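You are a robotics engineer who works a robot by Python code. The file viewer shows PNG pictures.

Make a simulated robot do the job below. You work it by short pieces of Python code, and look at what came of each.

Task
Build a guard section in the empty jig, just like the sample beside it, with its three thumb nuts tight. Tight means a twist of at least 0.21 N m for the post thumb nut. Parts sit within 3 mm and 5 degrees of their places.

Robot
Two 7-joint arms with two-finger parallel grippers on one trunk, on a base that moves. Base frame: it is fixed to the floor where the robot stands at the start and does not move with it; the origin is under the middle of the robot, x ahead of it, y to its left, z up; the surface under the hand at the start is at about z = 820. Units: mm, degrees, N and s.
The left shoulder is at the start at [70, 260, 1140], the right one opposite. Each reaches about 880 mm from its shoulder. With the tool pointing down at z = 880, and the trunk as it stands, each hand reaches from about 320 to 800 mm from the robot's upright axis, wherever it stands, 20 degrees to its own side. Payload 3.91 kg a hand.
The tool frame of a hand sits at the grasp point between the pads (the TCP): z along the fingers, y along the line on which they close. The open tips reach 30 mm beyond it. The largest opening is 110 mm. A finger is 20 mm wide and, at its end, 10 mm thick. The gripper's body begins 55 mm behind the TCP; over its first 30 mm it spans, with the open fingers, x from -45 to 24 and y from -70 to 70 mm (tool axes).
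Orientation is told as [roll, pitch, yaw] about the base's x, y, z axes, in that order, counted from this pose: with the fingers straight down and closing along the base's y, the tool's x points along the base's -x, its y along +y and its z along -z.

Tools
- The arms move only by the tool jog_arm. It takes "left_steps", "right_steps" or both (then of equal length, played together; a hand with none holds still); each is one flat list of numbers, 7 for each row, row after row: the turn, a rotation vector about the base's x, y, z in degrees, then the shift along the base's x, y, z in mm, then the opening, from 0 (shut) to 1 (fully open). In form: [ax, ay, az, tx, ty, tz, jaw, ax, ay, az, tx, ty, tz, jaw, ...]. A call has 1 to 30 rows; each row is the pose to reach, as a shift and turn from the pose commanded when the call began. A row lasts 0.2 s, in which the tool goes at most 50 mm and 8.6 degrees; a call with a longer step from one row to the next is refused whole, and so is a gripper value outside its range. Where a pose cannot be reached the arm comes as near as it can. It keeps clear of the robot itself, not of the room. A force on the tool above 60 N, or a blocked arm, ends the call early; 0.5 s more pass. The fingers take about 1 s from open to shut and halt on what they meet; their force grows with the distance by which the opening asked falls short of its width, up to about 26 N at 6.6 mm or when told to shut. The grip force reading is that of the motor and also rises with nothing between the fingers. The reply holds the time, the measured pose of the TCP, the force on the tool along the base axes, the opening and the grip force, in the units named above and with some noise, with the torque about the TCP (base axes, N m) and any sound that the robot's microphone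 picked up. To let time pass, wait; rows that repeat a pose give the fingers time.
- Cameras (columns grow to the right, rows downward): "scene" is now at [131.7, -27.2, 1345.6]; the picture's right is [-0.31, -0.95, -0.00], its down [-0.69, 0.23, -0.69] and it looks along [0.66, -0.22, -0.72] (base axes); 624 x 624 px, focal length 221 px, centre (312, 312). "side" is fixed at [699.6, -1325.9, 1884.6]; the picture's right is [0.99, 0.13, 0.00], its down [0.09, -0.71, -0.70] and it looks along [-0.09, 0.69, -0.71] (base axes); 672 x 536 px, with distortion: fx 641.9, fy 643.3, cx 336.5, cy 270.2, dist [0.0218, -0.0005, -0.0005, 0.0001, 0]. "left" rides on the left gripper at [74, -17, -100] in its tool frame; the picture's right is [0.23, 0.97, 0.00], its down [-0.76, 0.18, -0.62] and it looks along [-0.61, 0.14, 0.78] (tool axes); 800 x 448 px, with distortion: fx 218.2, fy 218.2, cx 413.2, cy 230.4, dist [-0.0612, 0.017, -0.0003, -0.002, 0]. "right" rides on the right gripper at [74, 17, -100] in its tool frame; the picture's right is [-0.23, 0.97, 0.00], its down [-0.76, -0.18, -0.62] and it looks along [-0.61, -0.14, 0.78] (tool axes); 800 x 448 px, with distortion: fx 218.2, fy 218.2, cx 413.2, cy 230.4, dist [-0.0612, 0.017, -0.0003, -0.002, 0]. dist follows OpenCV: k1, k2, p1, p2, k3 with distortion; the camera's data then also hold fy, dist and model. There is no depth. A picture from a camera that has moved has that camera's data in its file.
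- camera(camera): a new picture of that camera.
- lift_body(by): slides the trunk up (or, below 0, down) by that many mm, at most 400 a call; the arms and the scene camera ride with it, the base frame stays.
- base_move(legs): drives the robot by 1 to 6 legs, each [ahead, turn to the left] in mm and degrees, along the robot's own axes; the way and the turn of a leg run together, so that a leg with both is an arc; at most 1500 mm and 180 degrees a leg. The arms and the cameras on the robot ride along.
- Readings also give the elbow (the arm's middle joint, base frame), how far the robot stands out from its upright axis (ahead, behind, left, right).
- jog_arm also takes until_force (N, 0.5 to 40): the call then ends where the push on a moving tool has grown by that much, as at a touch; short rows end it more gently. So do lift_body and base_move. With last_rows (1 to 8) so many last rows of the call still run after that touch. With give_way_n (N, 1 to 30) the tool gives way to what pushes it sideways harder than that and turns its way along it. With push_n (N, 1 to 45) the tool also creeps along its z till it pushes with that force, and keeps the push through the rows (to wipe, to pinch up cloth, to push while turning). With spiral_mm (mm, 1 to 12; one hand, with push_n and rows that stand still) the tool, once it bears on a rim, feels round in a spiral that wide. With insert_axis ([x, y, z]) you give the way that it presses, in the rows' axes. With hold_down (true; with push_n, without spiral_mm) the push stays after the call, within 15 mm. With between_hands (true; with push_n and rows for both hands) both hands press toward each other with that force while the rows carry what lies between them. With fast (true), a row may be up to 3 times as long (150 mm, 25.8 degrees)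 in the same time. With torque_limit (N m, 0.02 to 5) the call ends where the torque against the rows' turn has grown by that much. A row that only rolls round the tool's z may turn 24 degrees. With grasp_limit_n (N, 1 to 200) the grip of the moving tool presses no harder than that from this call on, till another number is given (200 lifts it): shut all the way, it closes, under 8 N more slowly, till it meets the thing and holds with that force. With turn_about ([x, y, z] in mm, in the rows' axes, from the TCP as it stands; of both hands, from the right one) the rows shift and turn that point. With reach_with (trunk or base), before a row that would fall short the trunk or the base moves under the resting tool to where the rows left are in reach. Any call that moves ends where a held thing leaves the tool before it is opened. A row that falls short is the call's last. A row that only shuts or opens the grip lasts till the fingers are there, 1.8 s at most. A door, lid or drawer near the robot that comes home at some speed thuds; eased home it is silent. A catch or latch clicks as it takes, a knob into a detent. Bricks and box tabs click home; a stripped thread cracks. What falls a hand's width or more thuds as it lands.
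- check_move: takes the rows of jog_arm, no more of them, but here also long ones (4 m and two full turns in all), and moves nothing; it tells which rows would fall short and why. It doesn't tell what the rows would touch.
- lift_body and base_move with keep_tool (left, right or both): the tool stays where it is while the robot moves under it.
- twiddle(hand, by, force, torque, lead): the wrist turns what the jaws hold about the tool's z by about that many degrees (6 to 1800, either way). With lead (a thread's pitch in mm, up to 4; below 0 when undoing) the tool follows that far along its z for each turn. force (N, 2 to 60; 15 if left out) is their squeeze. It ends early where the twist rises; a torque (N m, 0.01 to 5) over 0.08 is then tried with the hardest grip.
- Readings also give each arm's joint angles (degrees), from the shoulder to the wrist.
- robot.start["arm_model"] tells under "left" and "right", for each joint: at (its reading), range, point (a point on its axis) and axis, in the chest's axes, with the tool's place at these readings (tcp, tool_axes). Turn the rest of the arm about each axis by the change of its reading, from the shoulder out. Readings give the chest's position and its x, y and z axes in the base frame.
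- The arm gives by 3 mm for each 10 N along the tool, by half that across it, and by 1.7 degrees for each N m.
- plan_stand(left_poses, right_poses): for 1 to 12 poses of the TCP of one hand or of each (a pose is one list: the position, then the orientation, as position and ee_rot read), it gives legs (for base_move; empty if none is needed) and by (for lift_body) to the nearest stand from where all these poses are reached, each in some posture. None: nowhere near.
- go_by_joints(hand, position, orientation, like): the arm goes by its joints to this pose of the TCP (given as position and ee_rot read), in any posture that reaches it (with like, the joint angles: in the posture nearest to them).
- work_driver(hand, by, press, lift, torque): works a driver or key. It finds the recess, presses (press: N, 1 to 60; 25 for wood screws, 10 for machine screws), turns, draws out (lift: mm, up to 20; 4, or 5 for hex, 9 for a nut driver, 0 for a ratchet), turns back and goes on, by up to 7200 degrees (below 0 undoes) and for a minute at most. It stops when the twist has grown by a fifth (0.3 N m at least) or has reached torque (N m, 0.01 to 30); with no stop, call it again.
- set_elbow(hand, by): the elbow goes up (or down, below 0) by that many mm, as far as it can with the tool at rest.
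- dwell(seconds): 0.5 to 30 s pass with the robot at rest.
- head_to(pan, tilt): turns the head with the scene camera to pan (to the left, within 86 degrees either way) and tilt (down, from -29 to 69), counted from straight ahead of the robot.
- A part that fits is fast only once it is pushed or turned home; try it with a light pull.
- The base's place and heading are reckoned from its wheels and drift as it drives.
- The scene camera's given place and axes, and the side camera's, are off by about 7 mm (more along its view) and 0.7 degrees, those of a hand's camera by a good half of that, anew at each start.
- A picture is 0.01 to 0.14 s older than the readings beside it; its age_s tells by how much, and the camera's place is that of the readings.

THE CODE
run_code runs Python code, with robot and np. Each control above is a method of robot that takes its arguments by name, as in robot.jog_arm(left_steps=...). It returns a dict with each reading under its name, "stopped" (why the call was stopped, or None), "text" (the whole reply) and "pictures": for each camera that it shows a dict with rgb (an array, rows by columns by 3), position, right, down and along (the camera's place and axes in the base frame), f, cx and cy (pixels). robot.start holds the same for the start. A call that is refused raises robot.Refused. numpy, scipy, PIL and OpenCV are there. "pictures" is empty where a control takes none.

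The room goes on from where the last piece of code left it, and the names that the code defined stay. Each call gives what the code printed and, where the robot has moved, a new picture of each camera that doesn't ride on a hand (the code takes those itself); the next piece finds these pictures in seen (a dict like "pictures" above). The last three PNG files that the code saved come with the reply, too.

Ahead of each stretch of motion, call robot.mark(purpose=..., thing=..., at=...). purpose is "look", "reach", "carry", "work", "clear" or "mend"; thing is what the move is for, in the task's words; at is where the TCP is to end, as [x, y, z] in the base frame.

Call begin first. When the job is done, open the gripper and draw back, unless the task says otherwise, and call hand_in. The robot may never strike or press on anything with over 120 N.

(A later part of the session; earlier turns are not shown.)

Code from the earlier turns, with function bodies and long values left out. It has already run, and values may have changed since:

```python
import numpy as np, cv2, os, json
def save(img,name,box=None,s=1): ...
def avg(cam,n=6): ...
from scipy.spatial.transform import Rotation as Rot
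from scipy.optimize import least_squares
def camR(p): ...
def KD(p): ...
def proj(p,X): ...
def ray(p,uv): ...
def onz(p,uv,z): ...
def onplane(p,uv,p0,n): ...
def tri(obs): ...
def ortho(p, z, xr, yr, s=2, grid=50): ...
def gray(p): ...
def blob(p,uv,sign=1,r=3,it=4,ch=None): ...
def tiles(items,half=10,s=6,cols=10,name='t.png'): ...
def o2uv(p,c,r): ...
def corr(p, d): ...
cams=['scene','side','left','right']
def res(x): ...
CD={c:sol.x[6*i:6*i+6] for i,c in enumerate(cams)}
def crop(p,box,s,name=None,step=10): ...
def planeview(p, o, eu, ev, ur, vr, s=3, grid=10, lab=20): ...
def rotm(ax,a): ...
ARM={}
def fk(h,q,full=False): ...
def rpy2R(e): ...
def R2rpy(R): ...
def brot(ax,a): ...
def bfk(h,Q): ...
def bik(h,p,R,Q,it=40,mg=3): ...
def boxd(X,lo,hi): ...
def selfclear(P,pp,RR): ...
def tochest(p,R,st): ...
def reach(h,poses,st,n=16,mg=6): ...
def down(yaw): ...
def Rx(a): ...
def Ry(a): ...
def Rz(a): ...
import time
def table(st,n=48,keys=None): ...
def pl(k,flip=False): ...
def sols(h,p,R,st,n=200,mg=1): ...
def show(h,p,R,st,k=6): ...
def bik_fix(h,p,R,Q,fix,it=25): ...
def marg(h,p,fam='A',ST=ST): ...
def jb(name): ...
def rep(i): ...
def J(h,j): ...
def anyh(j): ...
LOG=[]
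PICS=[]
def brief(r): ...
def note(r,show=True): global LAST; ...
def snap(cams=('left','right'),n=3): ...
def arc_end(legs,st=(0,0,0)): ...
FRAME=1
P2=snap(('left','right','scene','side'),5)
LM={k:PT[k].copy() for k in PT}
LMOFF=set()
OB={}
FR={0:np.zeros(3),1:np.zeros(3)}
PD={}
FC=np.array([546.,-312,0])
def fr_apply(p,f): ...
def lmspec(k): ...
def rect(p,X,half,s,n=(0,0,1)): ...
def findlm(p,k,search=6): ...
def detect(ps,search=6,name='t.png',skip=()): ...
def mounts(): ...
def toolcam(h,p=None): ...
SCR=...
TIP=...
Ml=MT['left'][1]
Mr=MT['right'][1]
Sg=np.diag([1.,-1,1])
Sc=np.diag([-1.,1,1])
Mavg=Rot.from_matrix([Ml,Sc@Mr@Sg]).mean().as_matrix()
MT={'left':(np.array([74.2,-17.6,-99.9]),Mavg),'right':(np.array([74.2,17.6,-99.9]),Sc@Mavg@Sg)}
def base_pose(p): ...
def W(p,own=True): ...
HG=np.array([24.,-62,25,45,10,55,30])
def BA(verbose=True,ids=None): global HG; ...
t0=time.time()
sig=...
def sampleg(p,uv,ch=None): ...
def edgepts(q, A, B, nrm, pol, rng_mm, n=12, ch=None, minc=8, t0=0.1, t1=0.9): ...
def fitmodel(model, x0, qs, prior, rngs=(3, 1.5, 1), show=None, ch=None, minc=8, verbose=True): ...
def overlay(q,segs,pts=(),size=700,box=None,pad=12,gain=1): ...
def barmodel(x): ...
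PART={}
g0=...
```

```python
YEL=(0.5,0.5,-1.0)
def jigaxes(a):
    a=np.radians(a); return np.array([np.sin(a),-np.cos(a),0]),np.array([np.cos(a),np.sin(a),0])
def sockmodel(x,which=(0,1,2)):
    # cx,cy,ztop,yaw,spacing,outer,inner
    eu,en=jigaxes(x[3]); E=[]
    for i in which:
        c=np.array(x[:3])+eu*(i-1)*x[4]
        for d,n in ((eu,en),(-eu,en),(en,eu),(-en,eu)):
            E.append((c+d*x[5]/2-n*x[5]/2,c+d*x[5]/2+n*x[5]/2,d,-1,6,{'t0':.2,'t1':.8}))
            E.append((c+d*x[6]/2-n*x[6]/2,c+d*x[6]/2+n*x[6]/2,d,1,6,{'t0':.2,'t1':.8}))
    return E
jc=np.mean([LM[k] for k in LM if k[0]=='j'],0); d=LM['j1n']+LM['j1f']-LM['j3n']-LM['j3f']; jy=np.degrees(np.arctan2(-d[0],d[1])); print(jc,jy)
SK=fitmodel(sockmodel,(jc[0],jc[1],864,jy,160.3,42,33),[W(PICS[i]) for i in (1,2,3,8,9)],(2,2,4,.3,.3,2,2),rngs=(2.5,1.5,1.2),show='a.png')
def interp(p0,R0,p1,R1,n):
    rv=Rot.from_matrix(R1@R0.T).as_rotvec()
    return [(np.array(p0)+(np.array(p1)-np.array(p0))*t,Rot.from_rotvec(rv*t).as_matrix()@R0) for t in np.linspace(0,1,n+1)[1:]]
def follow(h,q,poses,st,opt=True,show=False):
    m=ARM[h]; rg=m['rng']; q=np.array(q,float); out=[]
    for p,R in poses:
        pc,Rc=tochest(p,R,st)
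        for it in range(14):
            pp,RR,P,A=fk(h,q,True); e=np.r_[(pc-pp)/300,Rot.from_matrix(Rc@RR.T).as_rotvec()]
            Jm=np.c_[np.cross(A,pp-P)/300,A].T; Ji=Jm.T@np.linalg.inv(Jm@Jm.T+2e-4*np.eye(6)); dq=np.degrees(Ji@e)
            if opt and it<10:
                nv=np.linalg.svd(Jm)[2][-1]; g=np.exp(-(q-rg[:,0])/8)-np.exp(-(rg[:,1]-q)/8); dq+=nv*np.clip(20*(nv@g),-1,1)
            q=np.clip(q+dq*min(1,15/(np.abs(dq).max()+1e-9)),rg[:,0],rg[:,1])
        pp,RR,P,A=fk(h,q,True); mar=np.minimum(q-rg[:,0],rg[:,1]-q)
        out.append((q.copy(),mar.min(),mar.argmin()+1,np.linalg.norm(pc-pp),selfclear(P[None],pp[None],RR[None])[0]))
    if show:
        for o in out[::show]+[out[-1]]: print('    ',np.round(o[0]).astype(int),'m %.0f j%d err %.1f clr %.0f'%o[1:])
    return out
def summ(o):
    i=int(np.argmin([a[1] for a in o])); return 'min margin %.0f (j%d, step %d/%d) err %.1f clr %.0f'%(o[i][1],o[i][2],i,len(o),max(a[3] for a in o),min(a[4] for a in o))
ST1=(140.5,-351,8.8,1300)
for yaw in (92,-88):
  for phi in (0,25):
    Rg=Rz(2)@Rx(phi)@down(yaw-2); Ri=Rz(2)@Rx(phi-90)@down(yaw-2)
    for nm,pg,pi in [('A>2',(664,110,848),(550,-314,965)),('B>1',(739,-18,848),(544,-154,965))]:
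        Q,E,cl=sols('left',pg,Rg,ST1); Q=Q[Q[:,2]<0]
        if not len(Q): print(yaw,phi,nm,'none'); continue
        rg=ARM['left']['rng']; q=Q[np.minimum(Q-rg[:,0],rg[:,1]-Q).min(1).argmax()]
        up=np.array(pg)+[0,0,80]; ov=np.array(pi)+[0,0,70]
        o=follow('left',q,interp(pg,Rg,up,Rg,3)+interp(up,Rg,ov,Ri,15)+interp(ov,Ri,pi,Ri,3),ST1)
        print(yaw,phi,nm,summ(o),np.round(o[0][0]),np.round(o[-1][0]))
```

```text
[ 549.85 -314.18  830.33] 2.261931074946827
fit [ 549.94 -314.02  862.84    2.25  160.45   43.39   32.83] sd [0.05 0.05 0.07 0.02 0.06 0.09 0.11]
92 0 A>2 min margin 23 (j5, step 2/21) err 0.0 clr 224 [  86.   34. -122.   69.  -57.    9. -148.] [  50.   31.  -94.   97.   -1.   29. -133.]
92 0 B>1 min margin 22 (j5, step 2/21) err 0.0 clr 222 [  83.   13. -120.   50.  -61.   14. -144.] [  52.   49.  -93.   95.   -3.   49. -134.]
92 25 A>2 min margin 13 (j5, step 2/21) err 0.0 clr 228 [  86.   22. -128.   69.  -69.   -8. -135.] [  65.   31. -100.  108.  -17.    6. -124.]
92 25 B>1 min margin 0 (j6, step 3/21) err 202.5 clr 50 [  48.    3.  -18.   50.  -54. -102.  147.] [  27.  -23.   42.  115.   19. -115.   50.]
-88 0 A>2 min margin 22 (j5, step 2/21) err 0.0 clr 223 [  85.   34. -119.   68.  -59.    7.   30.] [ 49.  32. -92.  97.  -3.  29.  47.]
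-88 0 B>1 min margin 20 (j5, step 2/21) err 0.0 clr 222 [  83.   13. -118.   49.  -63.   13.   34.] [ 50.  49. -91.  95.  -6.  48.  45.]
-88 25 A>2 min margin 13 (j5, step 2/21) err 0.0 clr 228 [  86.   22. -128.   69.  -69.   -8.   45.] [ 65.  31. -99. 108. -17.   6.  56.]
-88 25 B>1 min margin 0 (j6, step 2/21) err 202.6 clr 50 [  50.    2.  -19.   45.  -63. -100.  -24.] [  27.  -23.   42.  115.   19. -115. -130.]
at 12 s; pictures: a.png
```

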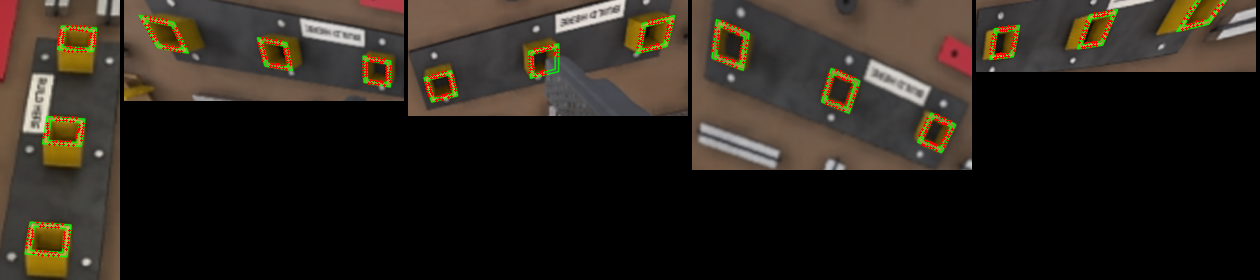

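```python
from scipy.interpolate import PchipInterpolator as PCH
TZ=815.
def w2r(p,R):
    f=FR[FRAME]; Rf=Rz(f[2]); return Rf.T@(np.array(p,float)-FC-np.array([f[0],f[1],0]))+FC,Rf.T@R
def r2w(p,R):
    f=FR[FRAME]; Rf=Rz(f[2]); return Rf@(np.array(p,float)-FC)+FC+np.array([f[0],f[1],0]),Rf@R
def read(h,e=None):
    e=e or LOG[-1]; return r2w(e[h+'_position'],rpy2R(e[h+'_ee_rot']))
def toolpose(p,own=True):
    # the hand's pose in my frame, from a hand camera's picture
    q=base_pose(p); q=fr_apply(q,FR[p['frame']])
    if own and p['id'] in PD: q=corr(q,PD[p['id']])
    t,M=MT[p['cam']]; R=camR(q).T@M; return q['position']-R@t,R
JAW={'left':1.,'right':1.}
def plan(p0,R0,j0,wps,vmax=42.,wmax=7.8,n=None,ease=True):
    P=[np.zeros(3)]+[np.array(w[0],float)-p0 for w in wps]; RV=[np.zeros(3)]+[np.degrees(Rot.from_matrix(w[1]@R0.T).as_rotvec()) for w in wps]; Jw=[j0]+[w[2] for w in wps]
    for i in range(1,len(RV)):
        a=np.linalg.norm(RV[i])
        if a>1:
            alt=RV[i]*(a-360)/a
            if np.linalg.norm(alt-RV[i-1])<np.linalg.norm(RV[i]-RV[i-1]): RV[i]=alt
    Y=np.c_[RV,P,Jw]
    def cost(Y):
        d=np.diff(Y,axis=0); Rr=Rot.from_rotvec(Y[:,:3],degrees=True); da=np.degrees((Rr[1:]*Rr[:-1].inv()).magnitude())
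        return np.maximum(np.maximum(np.linalg.norm(d[:,3:6],axis=1)/vmax,da/wmax),1e-6)
    s=np.r_[0,np.cumsum(cost(Y))]; f=PCH(s,Y) if len(Y)>2 else (lambda t:Y[0]+np.outer(t/s[-1],Y[1]-Y[0]))
    t=np.linspace(0,s[-1],400); Yd=f(t); sd=np.r_[0,np.cumsum(cost(Yd))]; Ltot=sd[-1]
    def prof(N):
        v=np.ones(N)
        if ease and N>=3: v[0]=.5; v[-1]=.35; v[-2]=min(v[-2],.75)
        return v
    N=1
    while prof(N).sum()<Ltot: N+=1
    if n: N=max(n,N)
    v=prof(N); u=np.cumsum(v)/v.sum()*Ltot
    rows=f(np.interp(u,sd,t)); rows[-1]=Y[-1]; rows[:,6]=np.clip(rows[:,6],0,1); return rows
def flat(rows): return [float(round(v,3)) for v in np.asarray(rows).ravel()]
def torobot(rows):
    Rf=Rz(FR[FRAME][2]); rows=np.array(rows,float).copy(); rows[:,:3]=rows[:,:3]@Rf; rows[:,3:6]=rows[:,3:6]@Rf; return rows
NOW={}   # best known pose of each hand, my frame
def jog(rows,check=True,show=True,**kw):
    args={h+'_steps':flat(torobot(r)) for h,r in rows.items()}
    if check:
        c=robot.check_move(**args)
        if 'fall short' in c['text']: print('CHECK:',c['text']); raise RuntimeError('would fall short')
    r=note(robot.jog_arm(**args,**kw),show)
    for h,rw in rows.items():
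        JAW[h]=float(rw[-1][6])
        p,R=NOW[h]; p1=p+rw[-1][3:6]; R1=Rot.from_rotvec(rw[-1][:3],degrees=True).as_matrix()@R; pr,Rr=read(h)
        if r['stopped'] or kw.get('push_n') or kw.get('give_way_n') or kw.get('turn_about') or np.linalg.norm(pr-p1)>3: NOW[h]=(pr,Rr)
        else: NOW[h]=(p1,R1)
        if show: print(' ',h,'aim',p1,'read',pr,'rot err',np.degrees(Rot.from_matrix(Rr@R1.T).as_rotvec()))
    return r
def go(h,wps,vmax=42.,wmax=7.8,n=None,dry=False,ease=True,**kw):
    rows=plan(*NOW[h],JAW[h],wps,vmax,wmax,n,ease)
    if dry:
        print(len(rows),'rows',robot.check_move(**{h+'_steps':flat(torobot(rows))})['text'] if len(rows)<=30 else 'too long'); return rows
    return jog({h:rows},**kw)
def mark(purpose,thing,at): robot.mark(purpose=purpose,thing=thing,at=[float(round(v,1)) for v in w2r(at,np.eye(3))[0]])
for h in MT: NOW[h]=toolpose(P2[h]); print(h,NOW[h][0],R2rpy(NOW[h][1]))
def axis(k): a=np.radians(PART[k][3]); return np.array([np.cos(a),np.sin(a),0])
gA=np.r_[PART['postA'][:2],TZ+33]-axis('postA')*6; RA=down(PART['postA'][3])
wp=[(gA+[-15,-60,230],down(80),.55),(gA+[0,0,75],RA,.5)]
rows=go('left',wp,dry=True); print(rows)
mark('reach','post',gA)
r=go('left',wp)
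Pa=snap(('left',)); save(Pa['left']['rgb'],'a.png',None,2)
```

```text
left [ 595.89 -311.09 1343.15] [ 0.09 -0.02  8.69]
right [ 644.29 -733.11 1321.57] [0.02 0.   8.77]
17 rows every row is in reach
[[  -0.01   -0.      3.75    2.35   19.2    -5.92    0.97]
 [  -0.02   -0.01   11.17    7.07   57.1   -19.35    0.92]
 [  -0.03   -0.01   18.42   11.78   94.19  -34.89    0.88]
 [  -0.04   -0.02   25.49   16.49  130.31  -52.55    0.83]
 [  -0.05   -0.03   32.33   21.19  165.33  -72.32    0.78]
 [  -0.06   -0.03   38.93   25.87  199.08  -94.18    0.74]
 [  -0.06   -0.04   45.25   30.53  231.4  -118.1     0.7 ]
 [  -0.07   -0.04   51.25   35.18  262.15 -144.03    0.66]
 [  -0.08   -0.04   56.91   39.8   291.14 -171.91    0.63]
 [  -0.08   -0.05   62.2    44.4   318.2  -201.66    0.6 ]
 [  -0.08   -0.05   67.06   48.99  343.14 -233.22    0.57]
 [  -0.08   -0.06   71.47   53.56  365.75 -266.48    0.55]
 [  -0.08   -0.06   75.2    57.76  384.89 -301.89    0.53]
 [  -0.08   -0.06   78.24   61.45  400.52 -339.05    0.52]
 [  -0.08   -0.06   80.75   64.84  413.42 -377.27    0.51]
 [  -0.08   -0.07   82.33   67.27  421.55 -406.43    0.5 ]
 [  -0.08   -0.07   82.98   68.38  424.92 -420.15    0.5 ]]
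t=15.7 stop=None
 L p=[665.0, 118.7, 925.1] e=[0.2, 0.2, 92.1] F=[0.0, -0.2, 1.6] T=[0.01, 0.01, -0.01] w=55.1 g=0.1 q=[96, 34, -130, 76, -55, 13, -143]
 R p=[647.7, -726.3, 1322.0] e=[0.0, 0.0, 8.9] F=[-0.3, -0.3, 0.5] T=[0.0, 0.04, 0.01] w=109.8 g=0.0 q=[-17, 142, 22, 100, -75, 47, 125]
 base [144.6, -343.8, 9.0] chest [143.6, -344.2, 1300.7]
 left joints allow a turn about the tool's z of: [30.0, -330.0]
  left aim [664.27 113.83 923.  ] read [664.36 112.58 925.1 ] rot err [-0.21  0.19  0.24]
at 16 s; pictures: scene, side, a.png
```

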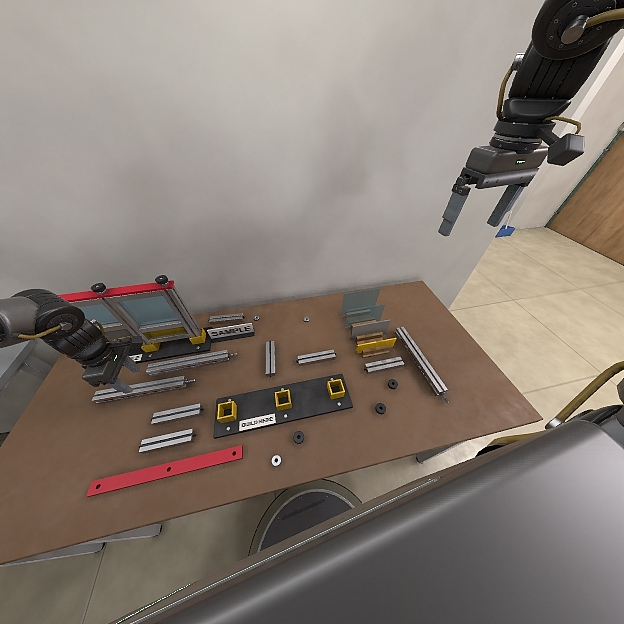

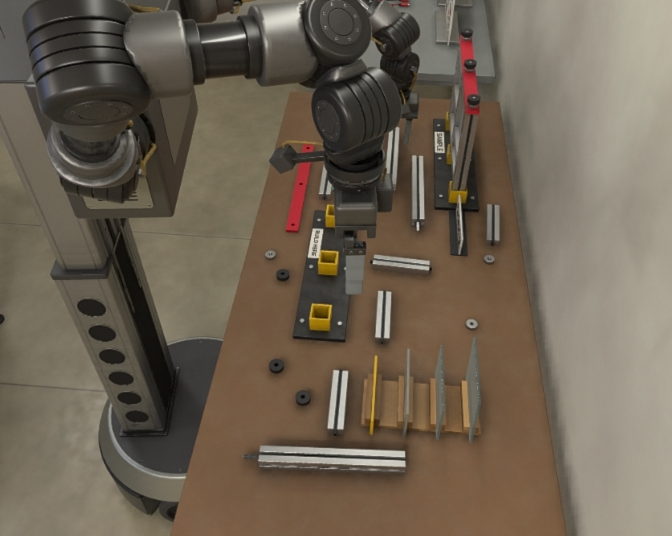

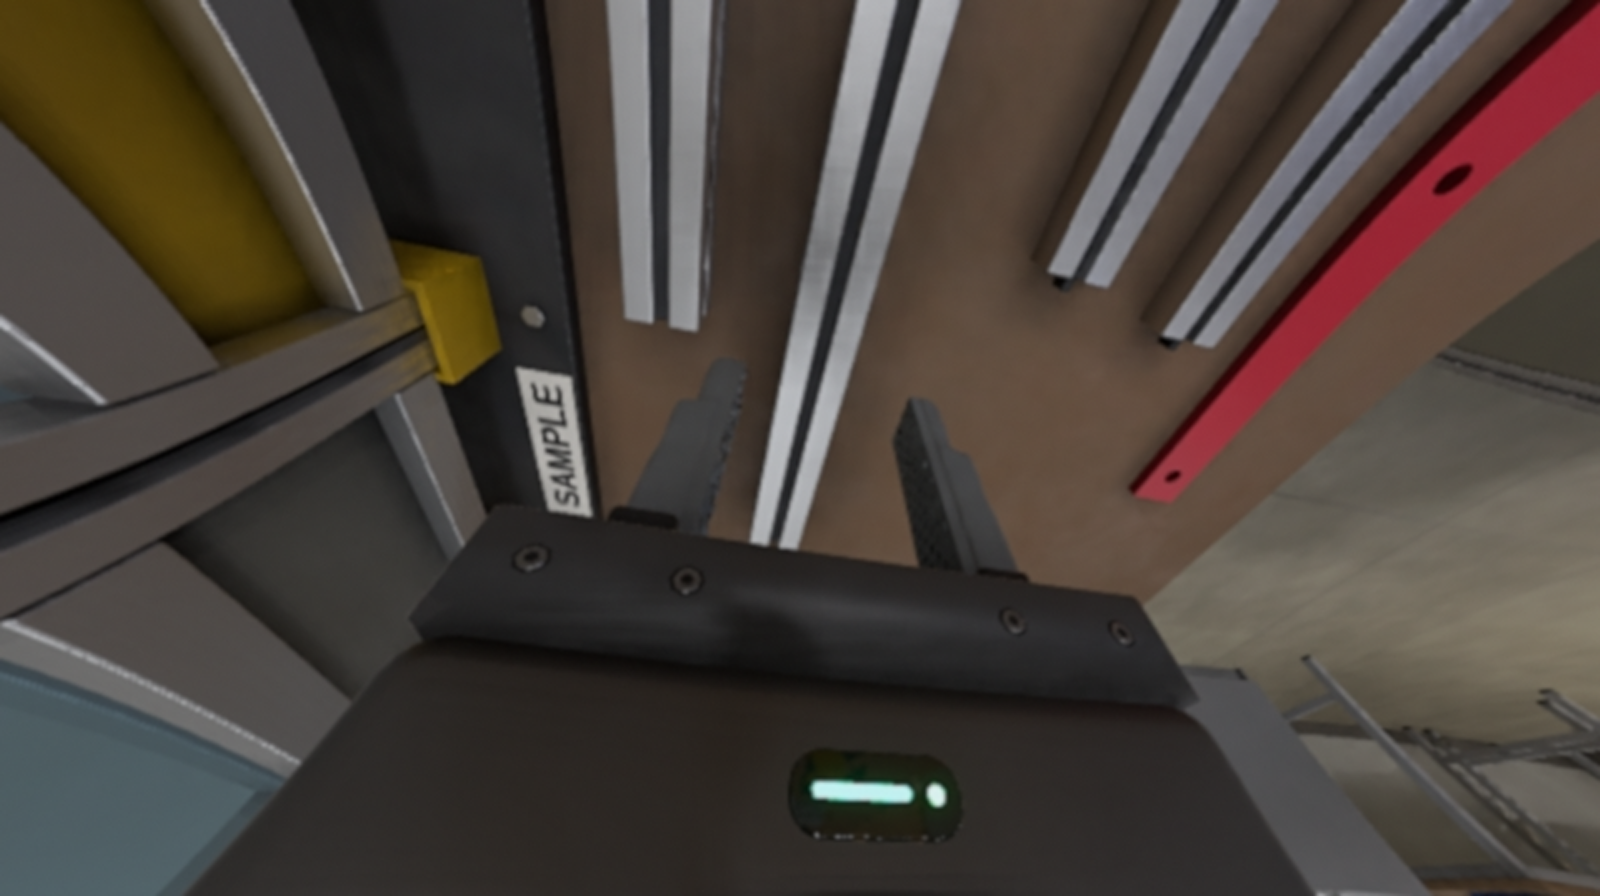

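```python
detect([Pa['left']],search=4,name=None); print(OB[Pa['left']['id']].keys())
s=BA(1)
q=W(Pa['left']); print(toolpose(Pa['left'])[0],R2rpy(toolpose(Pa['left'])[1]),PD[Pa['left']['id']])
for k in ['postA','postB','R1','R2']:
    print(k,PART[k]); x=fitmodel(barmodel,PART[k],[q],(3,3,5,1,.01,.01),rngs=(3,1.5,1),show='a.png' if k=='postA' else None)
    qs=[W(PICS[i]) for i in (1,8,9,4,10)]+[q]
    PART[k]=fitmodel(barmodel,PART[k],qs,(5,5,3,3,3,1),rngs=(3,1.5,1))
crop(q,(500,110,640,200),10,'b.png')
```

```text
dict_keys(['h1', 'h2', 's2'])
rms 0.5664302369154852 hand [ 23.03 -62.68  25.05  45.64   9.64  55.07  30.02]
scene [-0.69 -0.12  0.39  2.96 -2.2  12.1 ] +- [0.09 0.08 0.07 0.8  1.01 0.78]
side [-0.44 -0.14  0.01  5.63  4.62  4.36] +- [0.06 0.07 0.06 1.81 1.67 1.98]
left [-0.06  0.52  0.26 -0.01 -1.8  -0.89] +- [0.07 0.06 0.05 0.19 0.29 0.57]
right [ 0.06  0.19 -0.11 -2.26  5.05 10.48] +- [0.07 0.05 0.05 0.16 0.28 0.54]
{0: array([0., 0., 0.]), 1: array([-1.97, -5.51, -0.24])}
j1f [ 583.62 -152.53  831.32] [0.66 0.51 0.9 ]
j1n [ 503.48 -155.43  831.3 ] [0.59 0.44 0.89]
j2f [ 589.88 -312.36  831.34] [0.66 0.5  0.9 ]
j2n [ 509.73 -315.67  831.31] [0.6  0.44 0.89]
j3f [ 596.28 -472.46  831.29] [0.7  0.55 0.9 ]
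j3n [ 516.13 -475.65  831.33] [0.66 0.52 0.89]
spacing [np.float64(160.36), np.float64(160.11), np.float64(159.96), np.float64(160.23), np.float64(160.19), np.float64(160.2), np.float64(80.19), np.float64(80.21)]
[663.83 112.48 923.75] [ 0.16  0.15 91.68] [ 0.01 -0.07  0.07 -0.06 -0.96  0.72]
postA [664.09 119.83 845.14  91.67 257.68  30.28]
fit [663.2  122.44 841.15  91.48 257.68  30.28] sd [0.09 0.77 0.6  0.05 0.01 0.01]
fit [663.86 119.43 846.26  91.56 257.3   29.62] sd [0.06 0.26 0.23 0.05 0.38 0.13]
postB [738.5   -8.26 845.58  92.98 257.3   30.2 ]
fit [738.96  -6.92 842.08  92.72 257.3   30.2 ] sd [0.29 0.39 0.78 0.15 0.01 0.01]
fit [738.23  -8.64 846.67  93.03 256.68  29.85] sd [0.12 0.2  0.3  0.07 0.27 0.17]
R1 [500.95   4.28 834.97  92.75 129.93  30.  ]
fit [500.78   3.38 836.5   92.56 129.93  30.  ] sd [0.72 0.2  0.72 0.12 0.01 0.01]
fit [500.92   3.72 836.62  92.65 129.39  29.98] sd [0.07 0.17 0.08 0.09 0.34 0.09]
R2 [569.19  -5.43 835.25  92.73 129.8   29.96]
fit [568.14  -5.95 835.38  92.43 129.8   29.96] sd [0.51 0.15 0.8  0.18 0.01 0.01]
fit [569.07  -5.93 836.68  92.68 129.51  29.83] sd [0.06 0.13 0.13 0.12 0.24 0.11]
at 16 s; pictures: a.png, b.png
```

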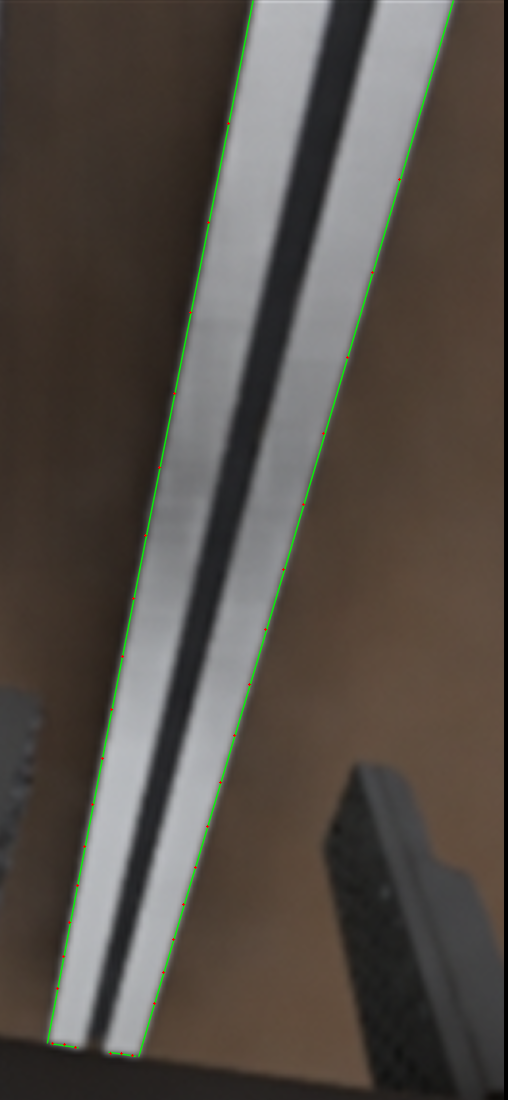

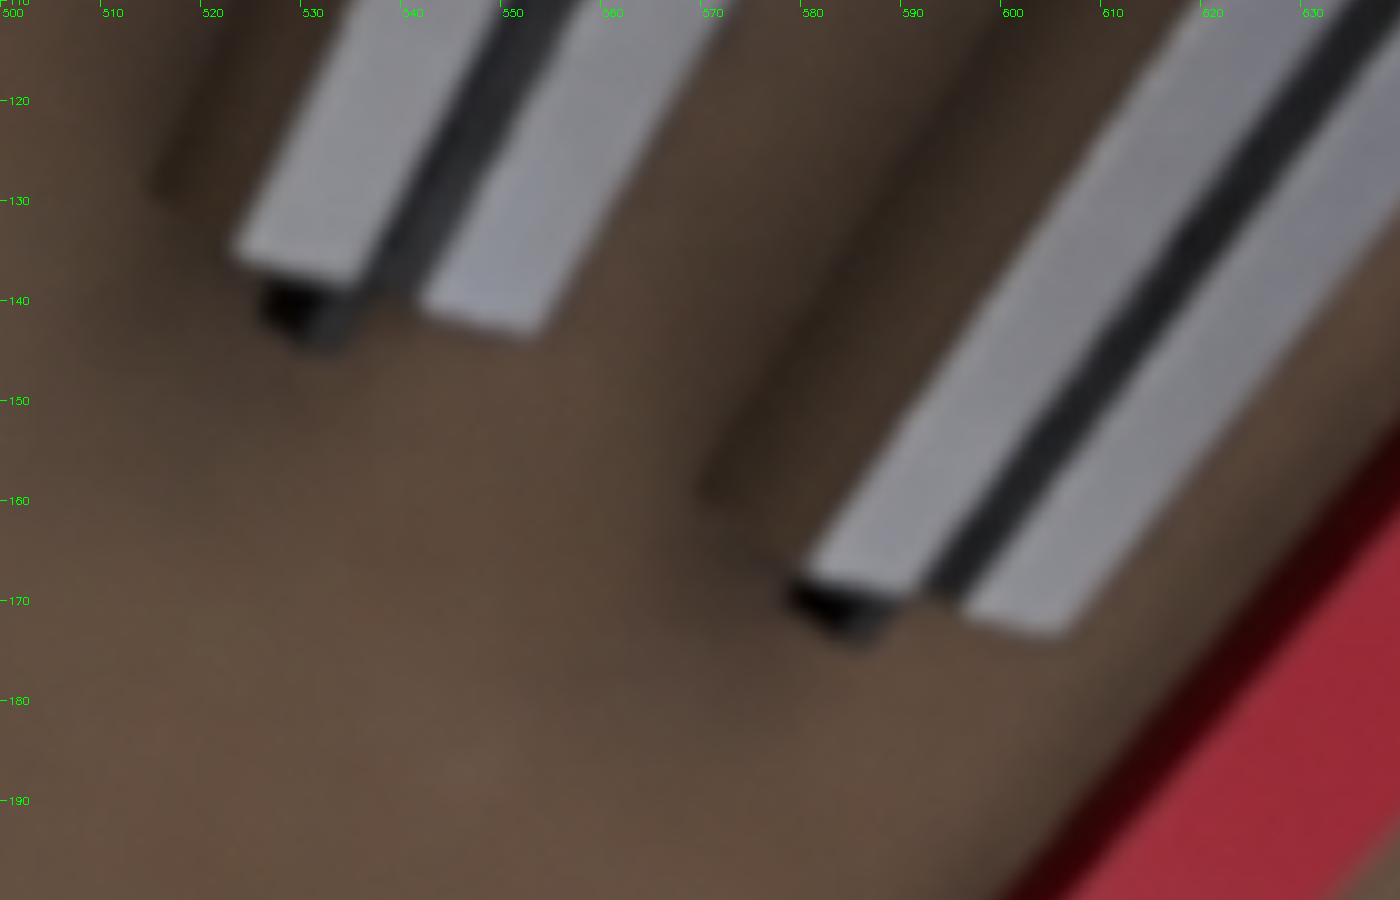

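```python
TZ=816.5
NOW['left']=toolpose(Pa['left'])
gA=np.r_[PART['postA'][:2],TZ+33]-axis('postA')*6; RA=down(PART['postA'][3])
rows=plan(*NOW['left'],JAW['left'],[(gA,RA,.42)],vmax=30)
last=rows[-1].copy(); last[6]=0
rows=np.vstack([rows,last]); print(rows)
mark('reach','post',gA)
r=jog({'left':rows})
Pb=snap(('left',)); save(Pb['left']['rgb'],'a.png',None,2)
```

```text
[[  0.03  -0.03  -0.02   0.04   0.18 -14.28   0.48]
 [  0.09  -0.09  -0.07   0.11   0.55 -42.84   0.45]
 [  0.13  -0.14  -0.1    0.17   0.82 -64.26   0.43]
 [  0.15  -0.16  -0.12   0.19   0.95 -74.25   0.42]
 [  0.15  -0.16  -0.12   0.19   0.95 -74.25   0.  ]]
t=17.1 stop=stopped in row 5 (left hand): the force on the tool passed its limit at 64 N (the readings are from after the stop); the commanded pose is now the measured one
 L p=[672.0, 125.1, 865.9] e=[1.8, 0.2, 92.1] F=[1.2, 0.5, -0.1] T=[-0.03, 0.04, -0.03] w=24.9 g=1.9 q=[89, 31, -131, 67, -52, 15, -146]
 R p=[655.1, -722.2, 1321.1] e=[-0.1, 0.4, 8.9] F=[1.0, 0.7, -0.7] T=[-0.07, 0.09, 0.01] w=109.8 g=0.0 q=[-17, 142, 22, 100, -75, 47, 125]
 base [145.0, -343.8, 9.0] chest [150.8, -340.6, 1298.5]
 left joints allow a turn about the tool's z of: [30.0, -340.0]
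 stops so far: 1, the hardest at 64 N
 stopped in row 5 (left hand): the force on the tool passed its limit at 64 N (the readings are from after the stop); the commanded pose is now the measured one
  left aim [664.02 113.43 849.5 ] read [671.83 119.07 865.9 ] rot err [-0.25  1.79  0.3 ]
at 18 s; hardest force stop 64 N; pictures: scene, side, a.png
```

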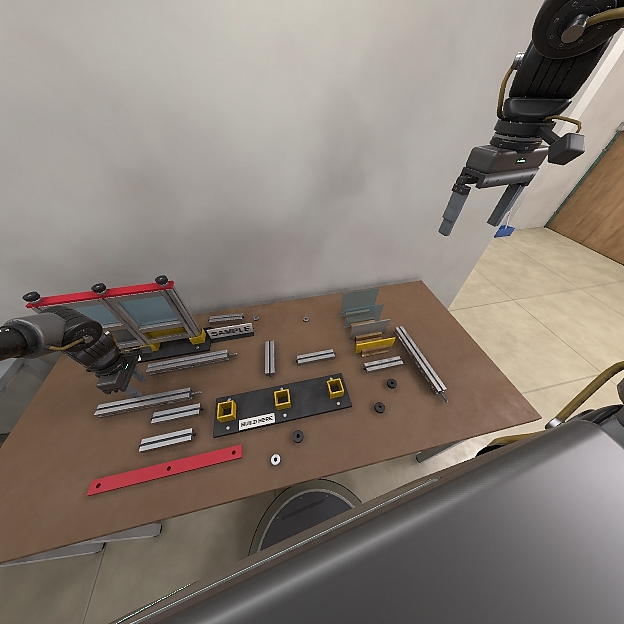

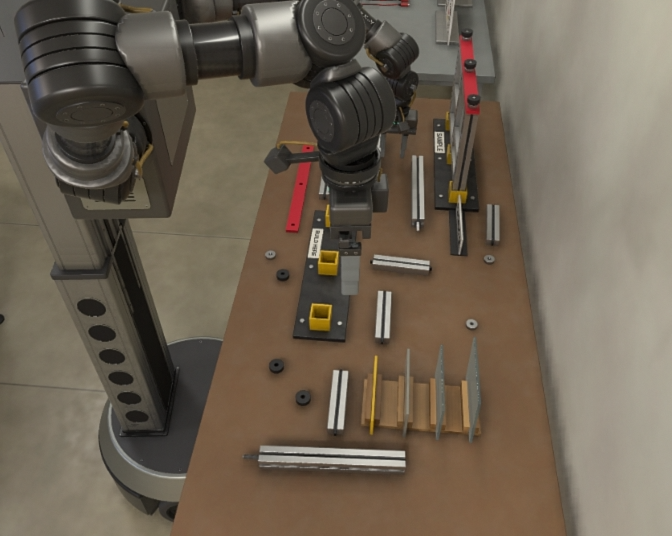

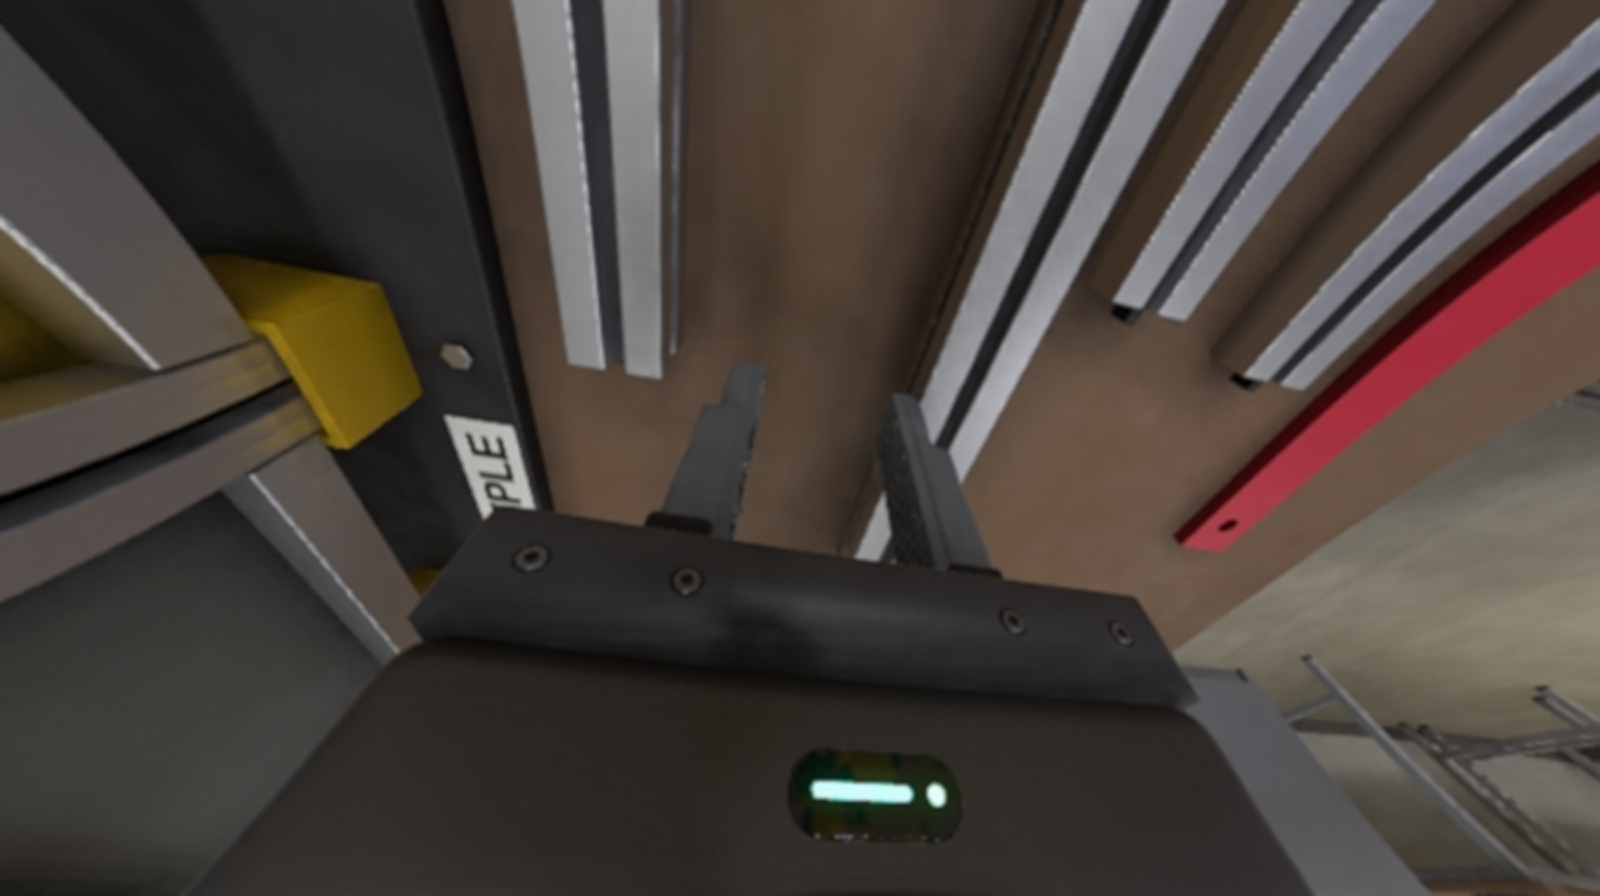

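```python
mark('mend','post',NOW['left'][0])
print(r['text'])
r=note(robot.dwell(seconds=0.5))
Pc=snap(('left','right','scene','side'),4)
detect([Pc['left'],Pc['scene']],search=5,name=None); print({i:list(OB[i]) for i in (Pc['left']['id'],Pc['scene']['id'])})
s=BA(0); print(toolpose(Pc['left'])[0],R2rpy(toolpose(Pc['left'])[1]),PD[Pc['left']['id']],PD[Pc['scene']['id']])
save(Pc['left']['rgb'],'a.png',None,2)
save(np.vstack([ortho(W(Pc[c]),846.5,(470,790),(-200,300),2.2,20) for c in ['scene','left']]),'b.png')
```

```text
clock: 17.1
left_position: [672.0, 125.1, 865.9]
left_ee_rot: [1.8, 0.2, 92.1]
left_contact_force: [1.2, 0.5, -0.1]
left_torque: [-0.03, 0.04, -0.03]
left_width: 24.9
left_grip_force: 1.9
left_joint angles: [88.8, 31.1, -130.6, 67.2, -52.0, 14.8, -145.6]
left_elbow: [477.5, 146.1, 1273.3]
right_position: [655.1, -722.2, 1321.1]
right_ee_rot: [-0.1, 0.4, 8.9]
right_contact_force: [1.0, 0.7, -0.7]
right_torque: [-0.07, 0.09, 0.01]
right_width: 109.8
right_grip_force: 0.0
right_joint angles: [-16.8, 141.8, 22.2, 100.1, -75.1, 47.2, 125.1]
right_elbow: [403.5, -792.9, 1582.6]
left joints allow a turn about the tool's z of: [30.0, -340.0]
trunk travel left (down, up): [-812.0, 128.0]
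robot x, y, heading: [145.0, -343.8, 9.0]
stands out: [656.0, 284.0, 520.0, 563.0]
chest position: [150.8, -340.6, 1298.5]
chest axes: [[0.9879, 0.1546, -0.0067], [-0.1547, 0.988, -0.0025], [0.0062, 0.0035, 1.0]]
head pan, tilt: [-18.2, 46.3]
stops so far: 1, the hardest at 64 N
stopped in row 5 (left hand): the force on the tool passed its limit at 64 N (the readings are from after the stop); the commanded pose is now the measured one
t=18.1 stop=None
 L p=[667.1, 124.4, 874.4] e=[0.8, -0.1, 92.2] F=[-1.0, -0.6, -0.4] T=[-0.02, -0.04, 0.02] w=42.3 g=0.0 q=[89, 32, -130, 68, -52, 14, -145]
 R p=[646.9, -727.9, 1321.4] e=[0.0, -0.1, 8.9] F=[-1.0, -0.5, -0.1] T=[0.0, -0.02, -0.02] w=109.8 g=0.1 q=[-17, 142, 22, 100, -75, 47, 125]
 base [144.6, -343.8, 9.0] chest [140.4, -345.4, 1300.8]
 left_mean force: [0.2, 0.18, 0.2]
 right_mean force: [0.15, -0.34, -0.06]
 stops so far: 1, the hardest at 64 N
{14: ['h1', 's2'], 16: ['h1', 'h2', 'h3', 'j1n', 'j2n', 'j3n', 'n1', 'n2', 'n3', 's3', 'w1', 'w2', 'w3']}
[665.52 118.05 873.97] [ 0.9  -0.06 91.82] [ 0.01 -0.    0.07  0.15 -0.36  0.29] [-0.01 -0.03 -0.02 -0.13 -0.05  0.06]
at 18 s; pictures: scene, side, a.png, b.png
```

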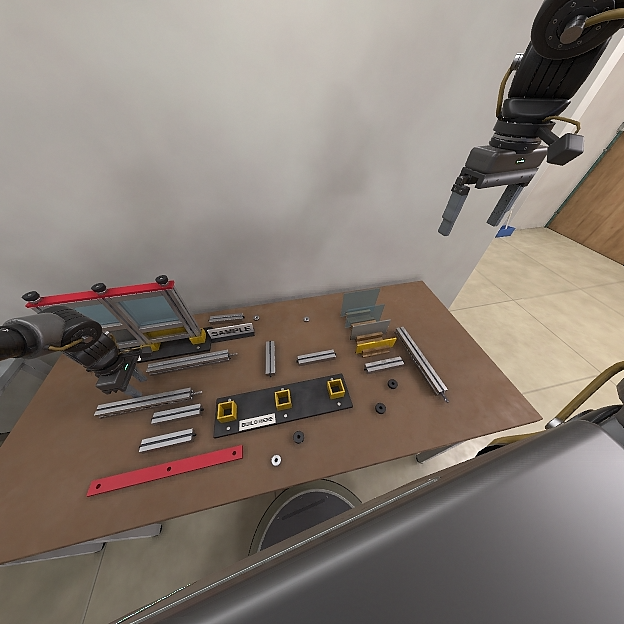

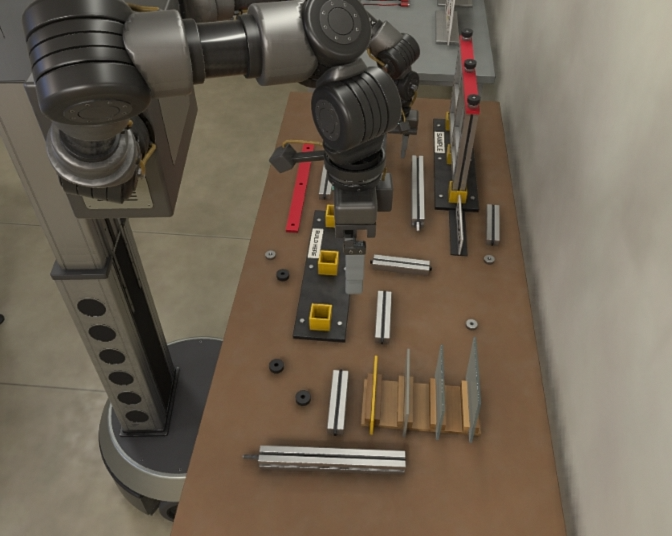

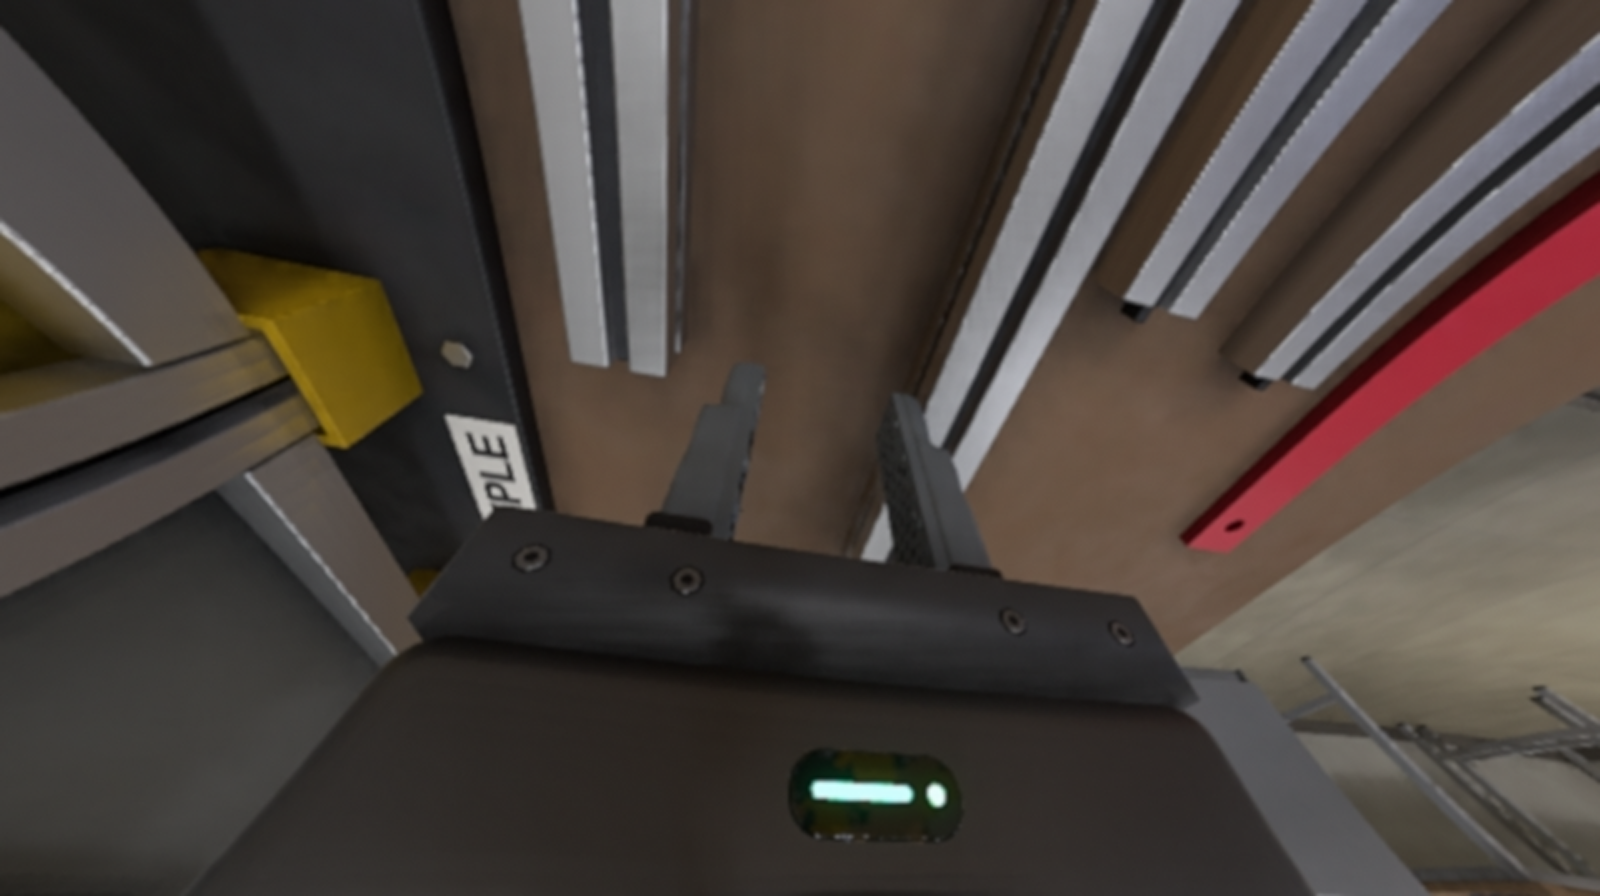

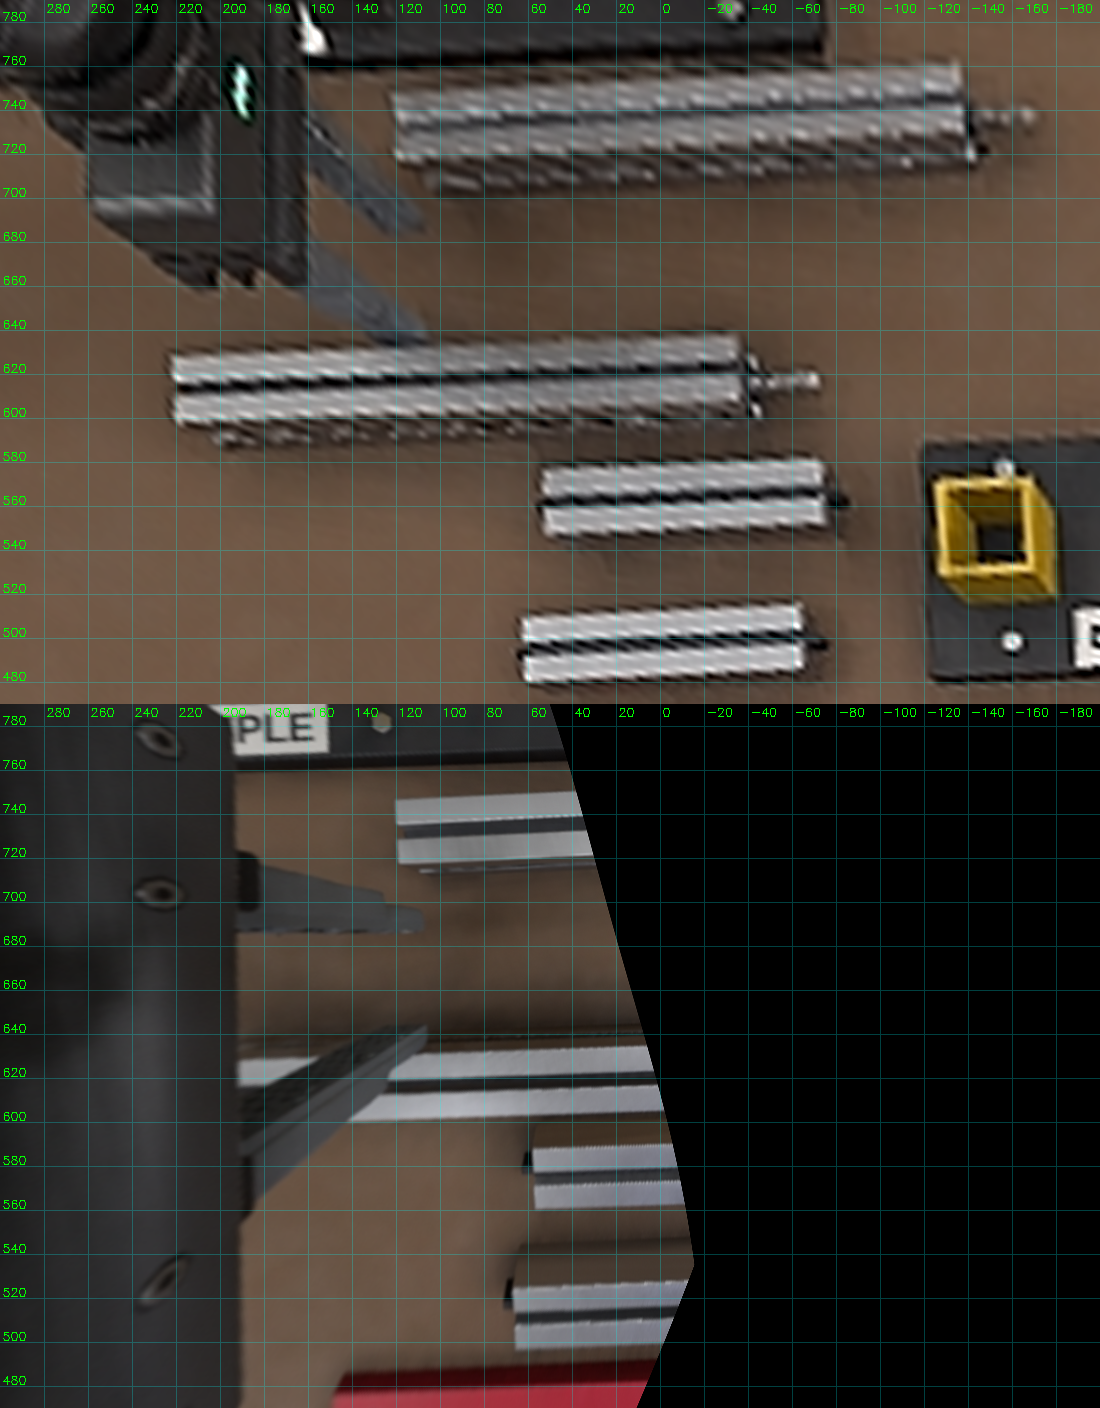

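```python
qs=[W(Pc['left']),W(Pc['scene'])]
PART['postA']=fitmodel(barmodel,(617.5,93,846.5,92,257,29.6),qs,(5,5,.5,3,.3,.3),rngs=(3,1.5,1),show='a.png')
for k in ['R1','R2','postB']:
    print(k,PART[k]); fitmodel(barmodel,PART[k],qs,(5,5,.5,3,.3,.3),rngs=(3,1.5,1))
NOW['left']=toolpose(Pc['left']); JAW['left']=42.3/110
gA=np.r_[PART['postA'][:2],TZ+33]-axis('postA')*6; RA=down(PART['postA'][3])
mark('mend','post',gA)
p0=NOW['left'][0]
r=go('left',[(p0+[0,0,16],RA,.42),((p0+gA)/2*[1,1,0]+[0,0,899],RA,.5),(gA+[0,0,45],RA,.52)],vmax=14)
Pd=snap(('left',)); q=W(Pd['left']); print(toolpose(Pd['left'])[0])
x=fitmodel(barmodel,PART['postA'],[q],(3,.1,5,1,.01,.01),rngs=(3,1.5,1),show='b.png')
```

```text
fit [617.26  92.54 846.92  91.97 256.98  29.71] sd [0.13 0.36 0.23 0.06 0.28 0.11]
R1 [500.92   3.72 836.62  92.65 129.39  29.98]
fit [500.84   3.93 837.38  92.57 128.8   30.01] sd [0.14 0.24 0.11 0.2  0.48 0.14]
R2 [569.07  -5.93 836.68  92.68 129.51  29.83]
fit [568.51  -5.64 837.42  92.13 128.9   29.67] sd [0.13 0.24 0.15 0.16 0.48 0.11]
postB [738.23  -8.64 846.67  93.03 256.68  29.85]
fit [738.03  -8.97 847.38  92.96 256.82  29.4 ] sd [0.46 0.53 0.88 0.15 0.34 0.25]
t=20.4 stop=None
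 L p=[619.5, 91.3, 895.3] e=[0.2, 0.0, 92.2] F=[-0.5, -0.2, -0.5] T=[0.02, -0.02, -0.04] w=57.2 g=0.1 q=[91, 39, -124, 87, -56, 2, -138]
 R p=[648.3, -725.6, 1321.3] e=[0.0, 0.0, 8.9] F=[0.8, 0.0, -0.7] T=[0.01, 0.0, -0.02] w=109.8 g=0.0 q=[-17, 141, 22, 101, -75, 46, 126]
 base [144.6, -343.8, 9.0] chest [144.8, -344.0, 1304.0]
 left joints allow a turn about the tool's z of: [40.0, -320.0]
 stops so far: 1, the hardest at 64 N
  left aim [617.46  86.54 894.5 ] read [619.19  85.54 895.3 ] rot err [-0.01  0.2  -0.02]
[618.62  86.14 895.37]
fit [616.99  92.54 846.25  92.08 256.98  29.71] sd [0.07 0.1  0.47 0.04 0.01 0.01]
at 20 s; pictures: scene, side, a.png, b.png
```

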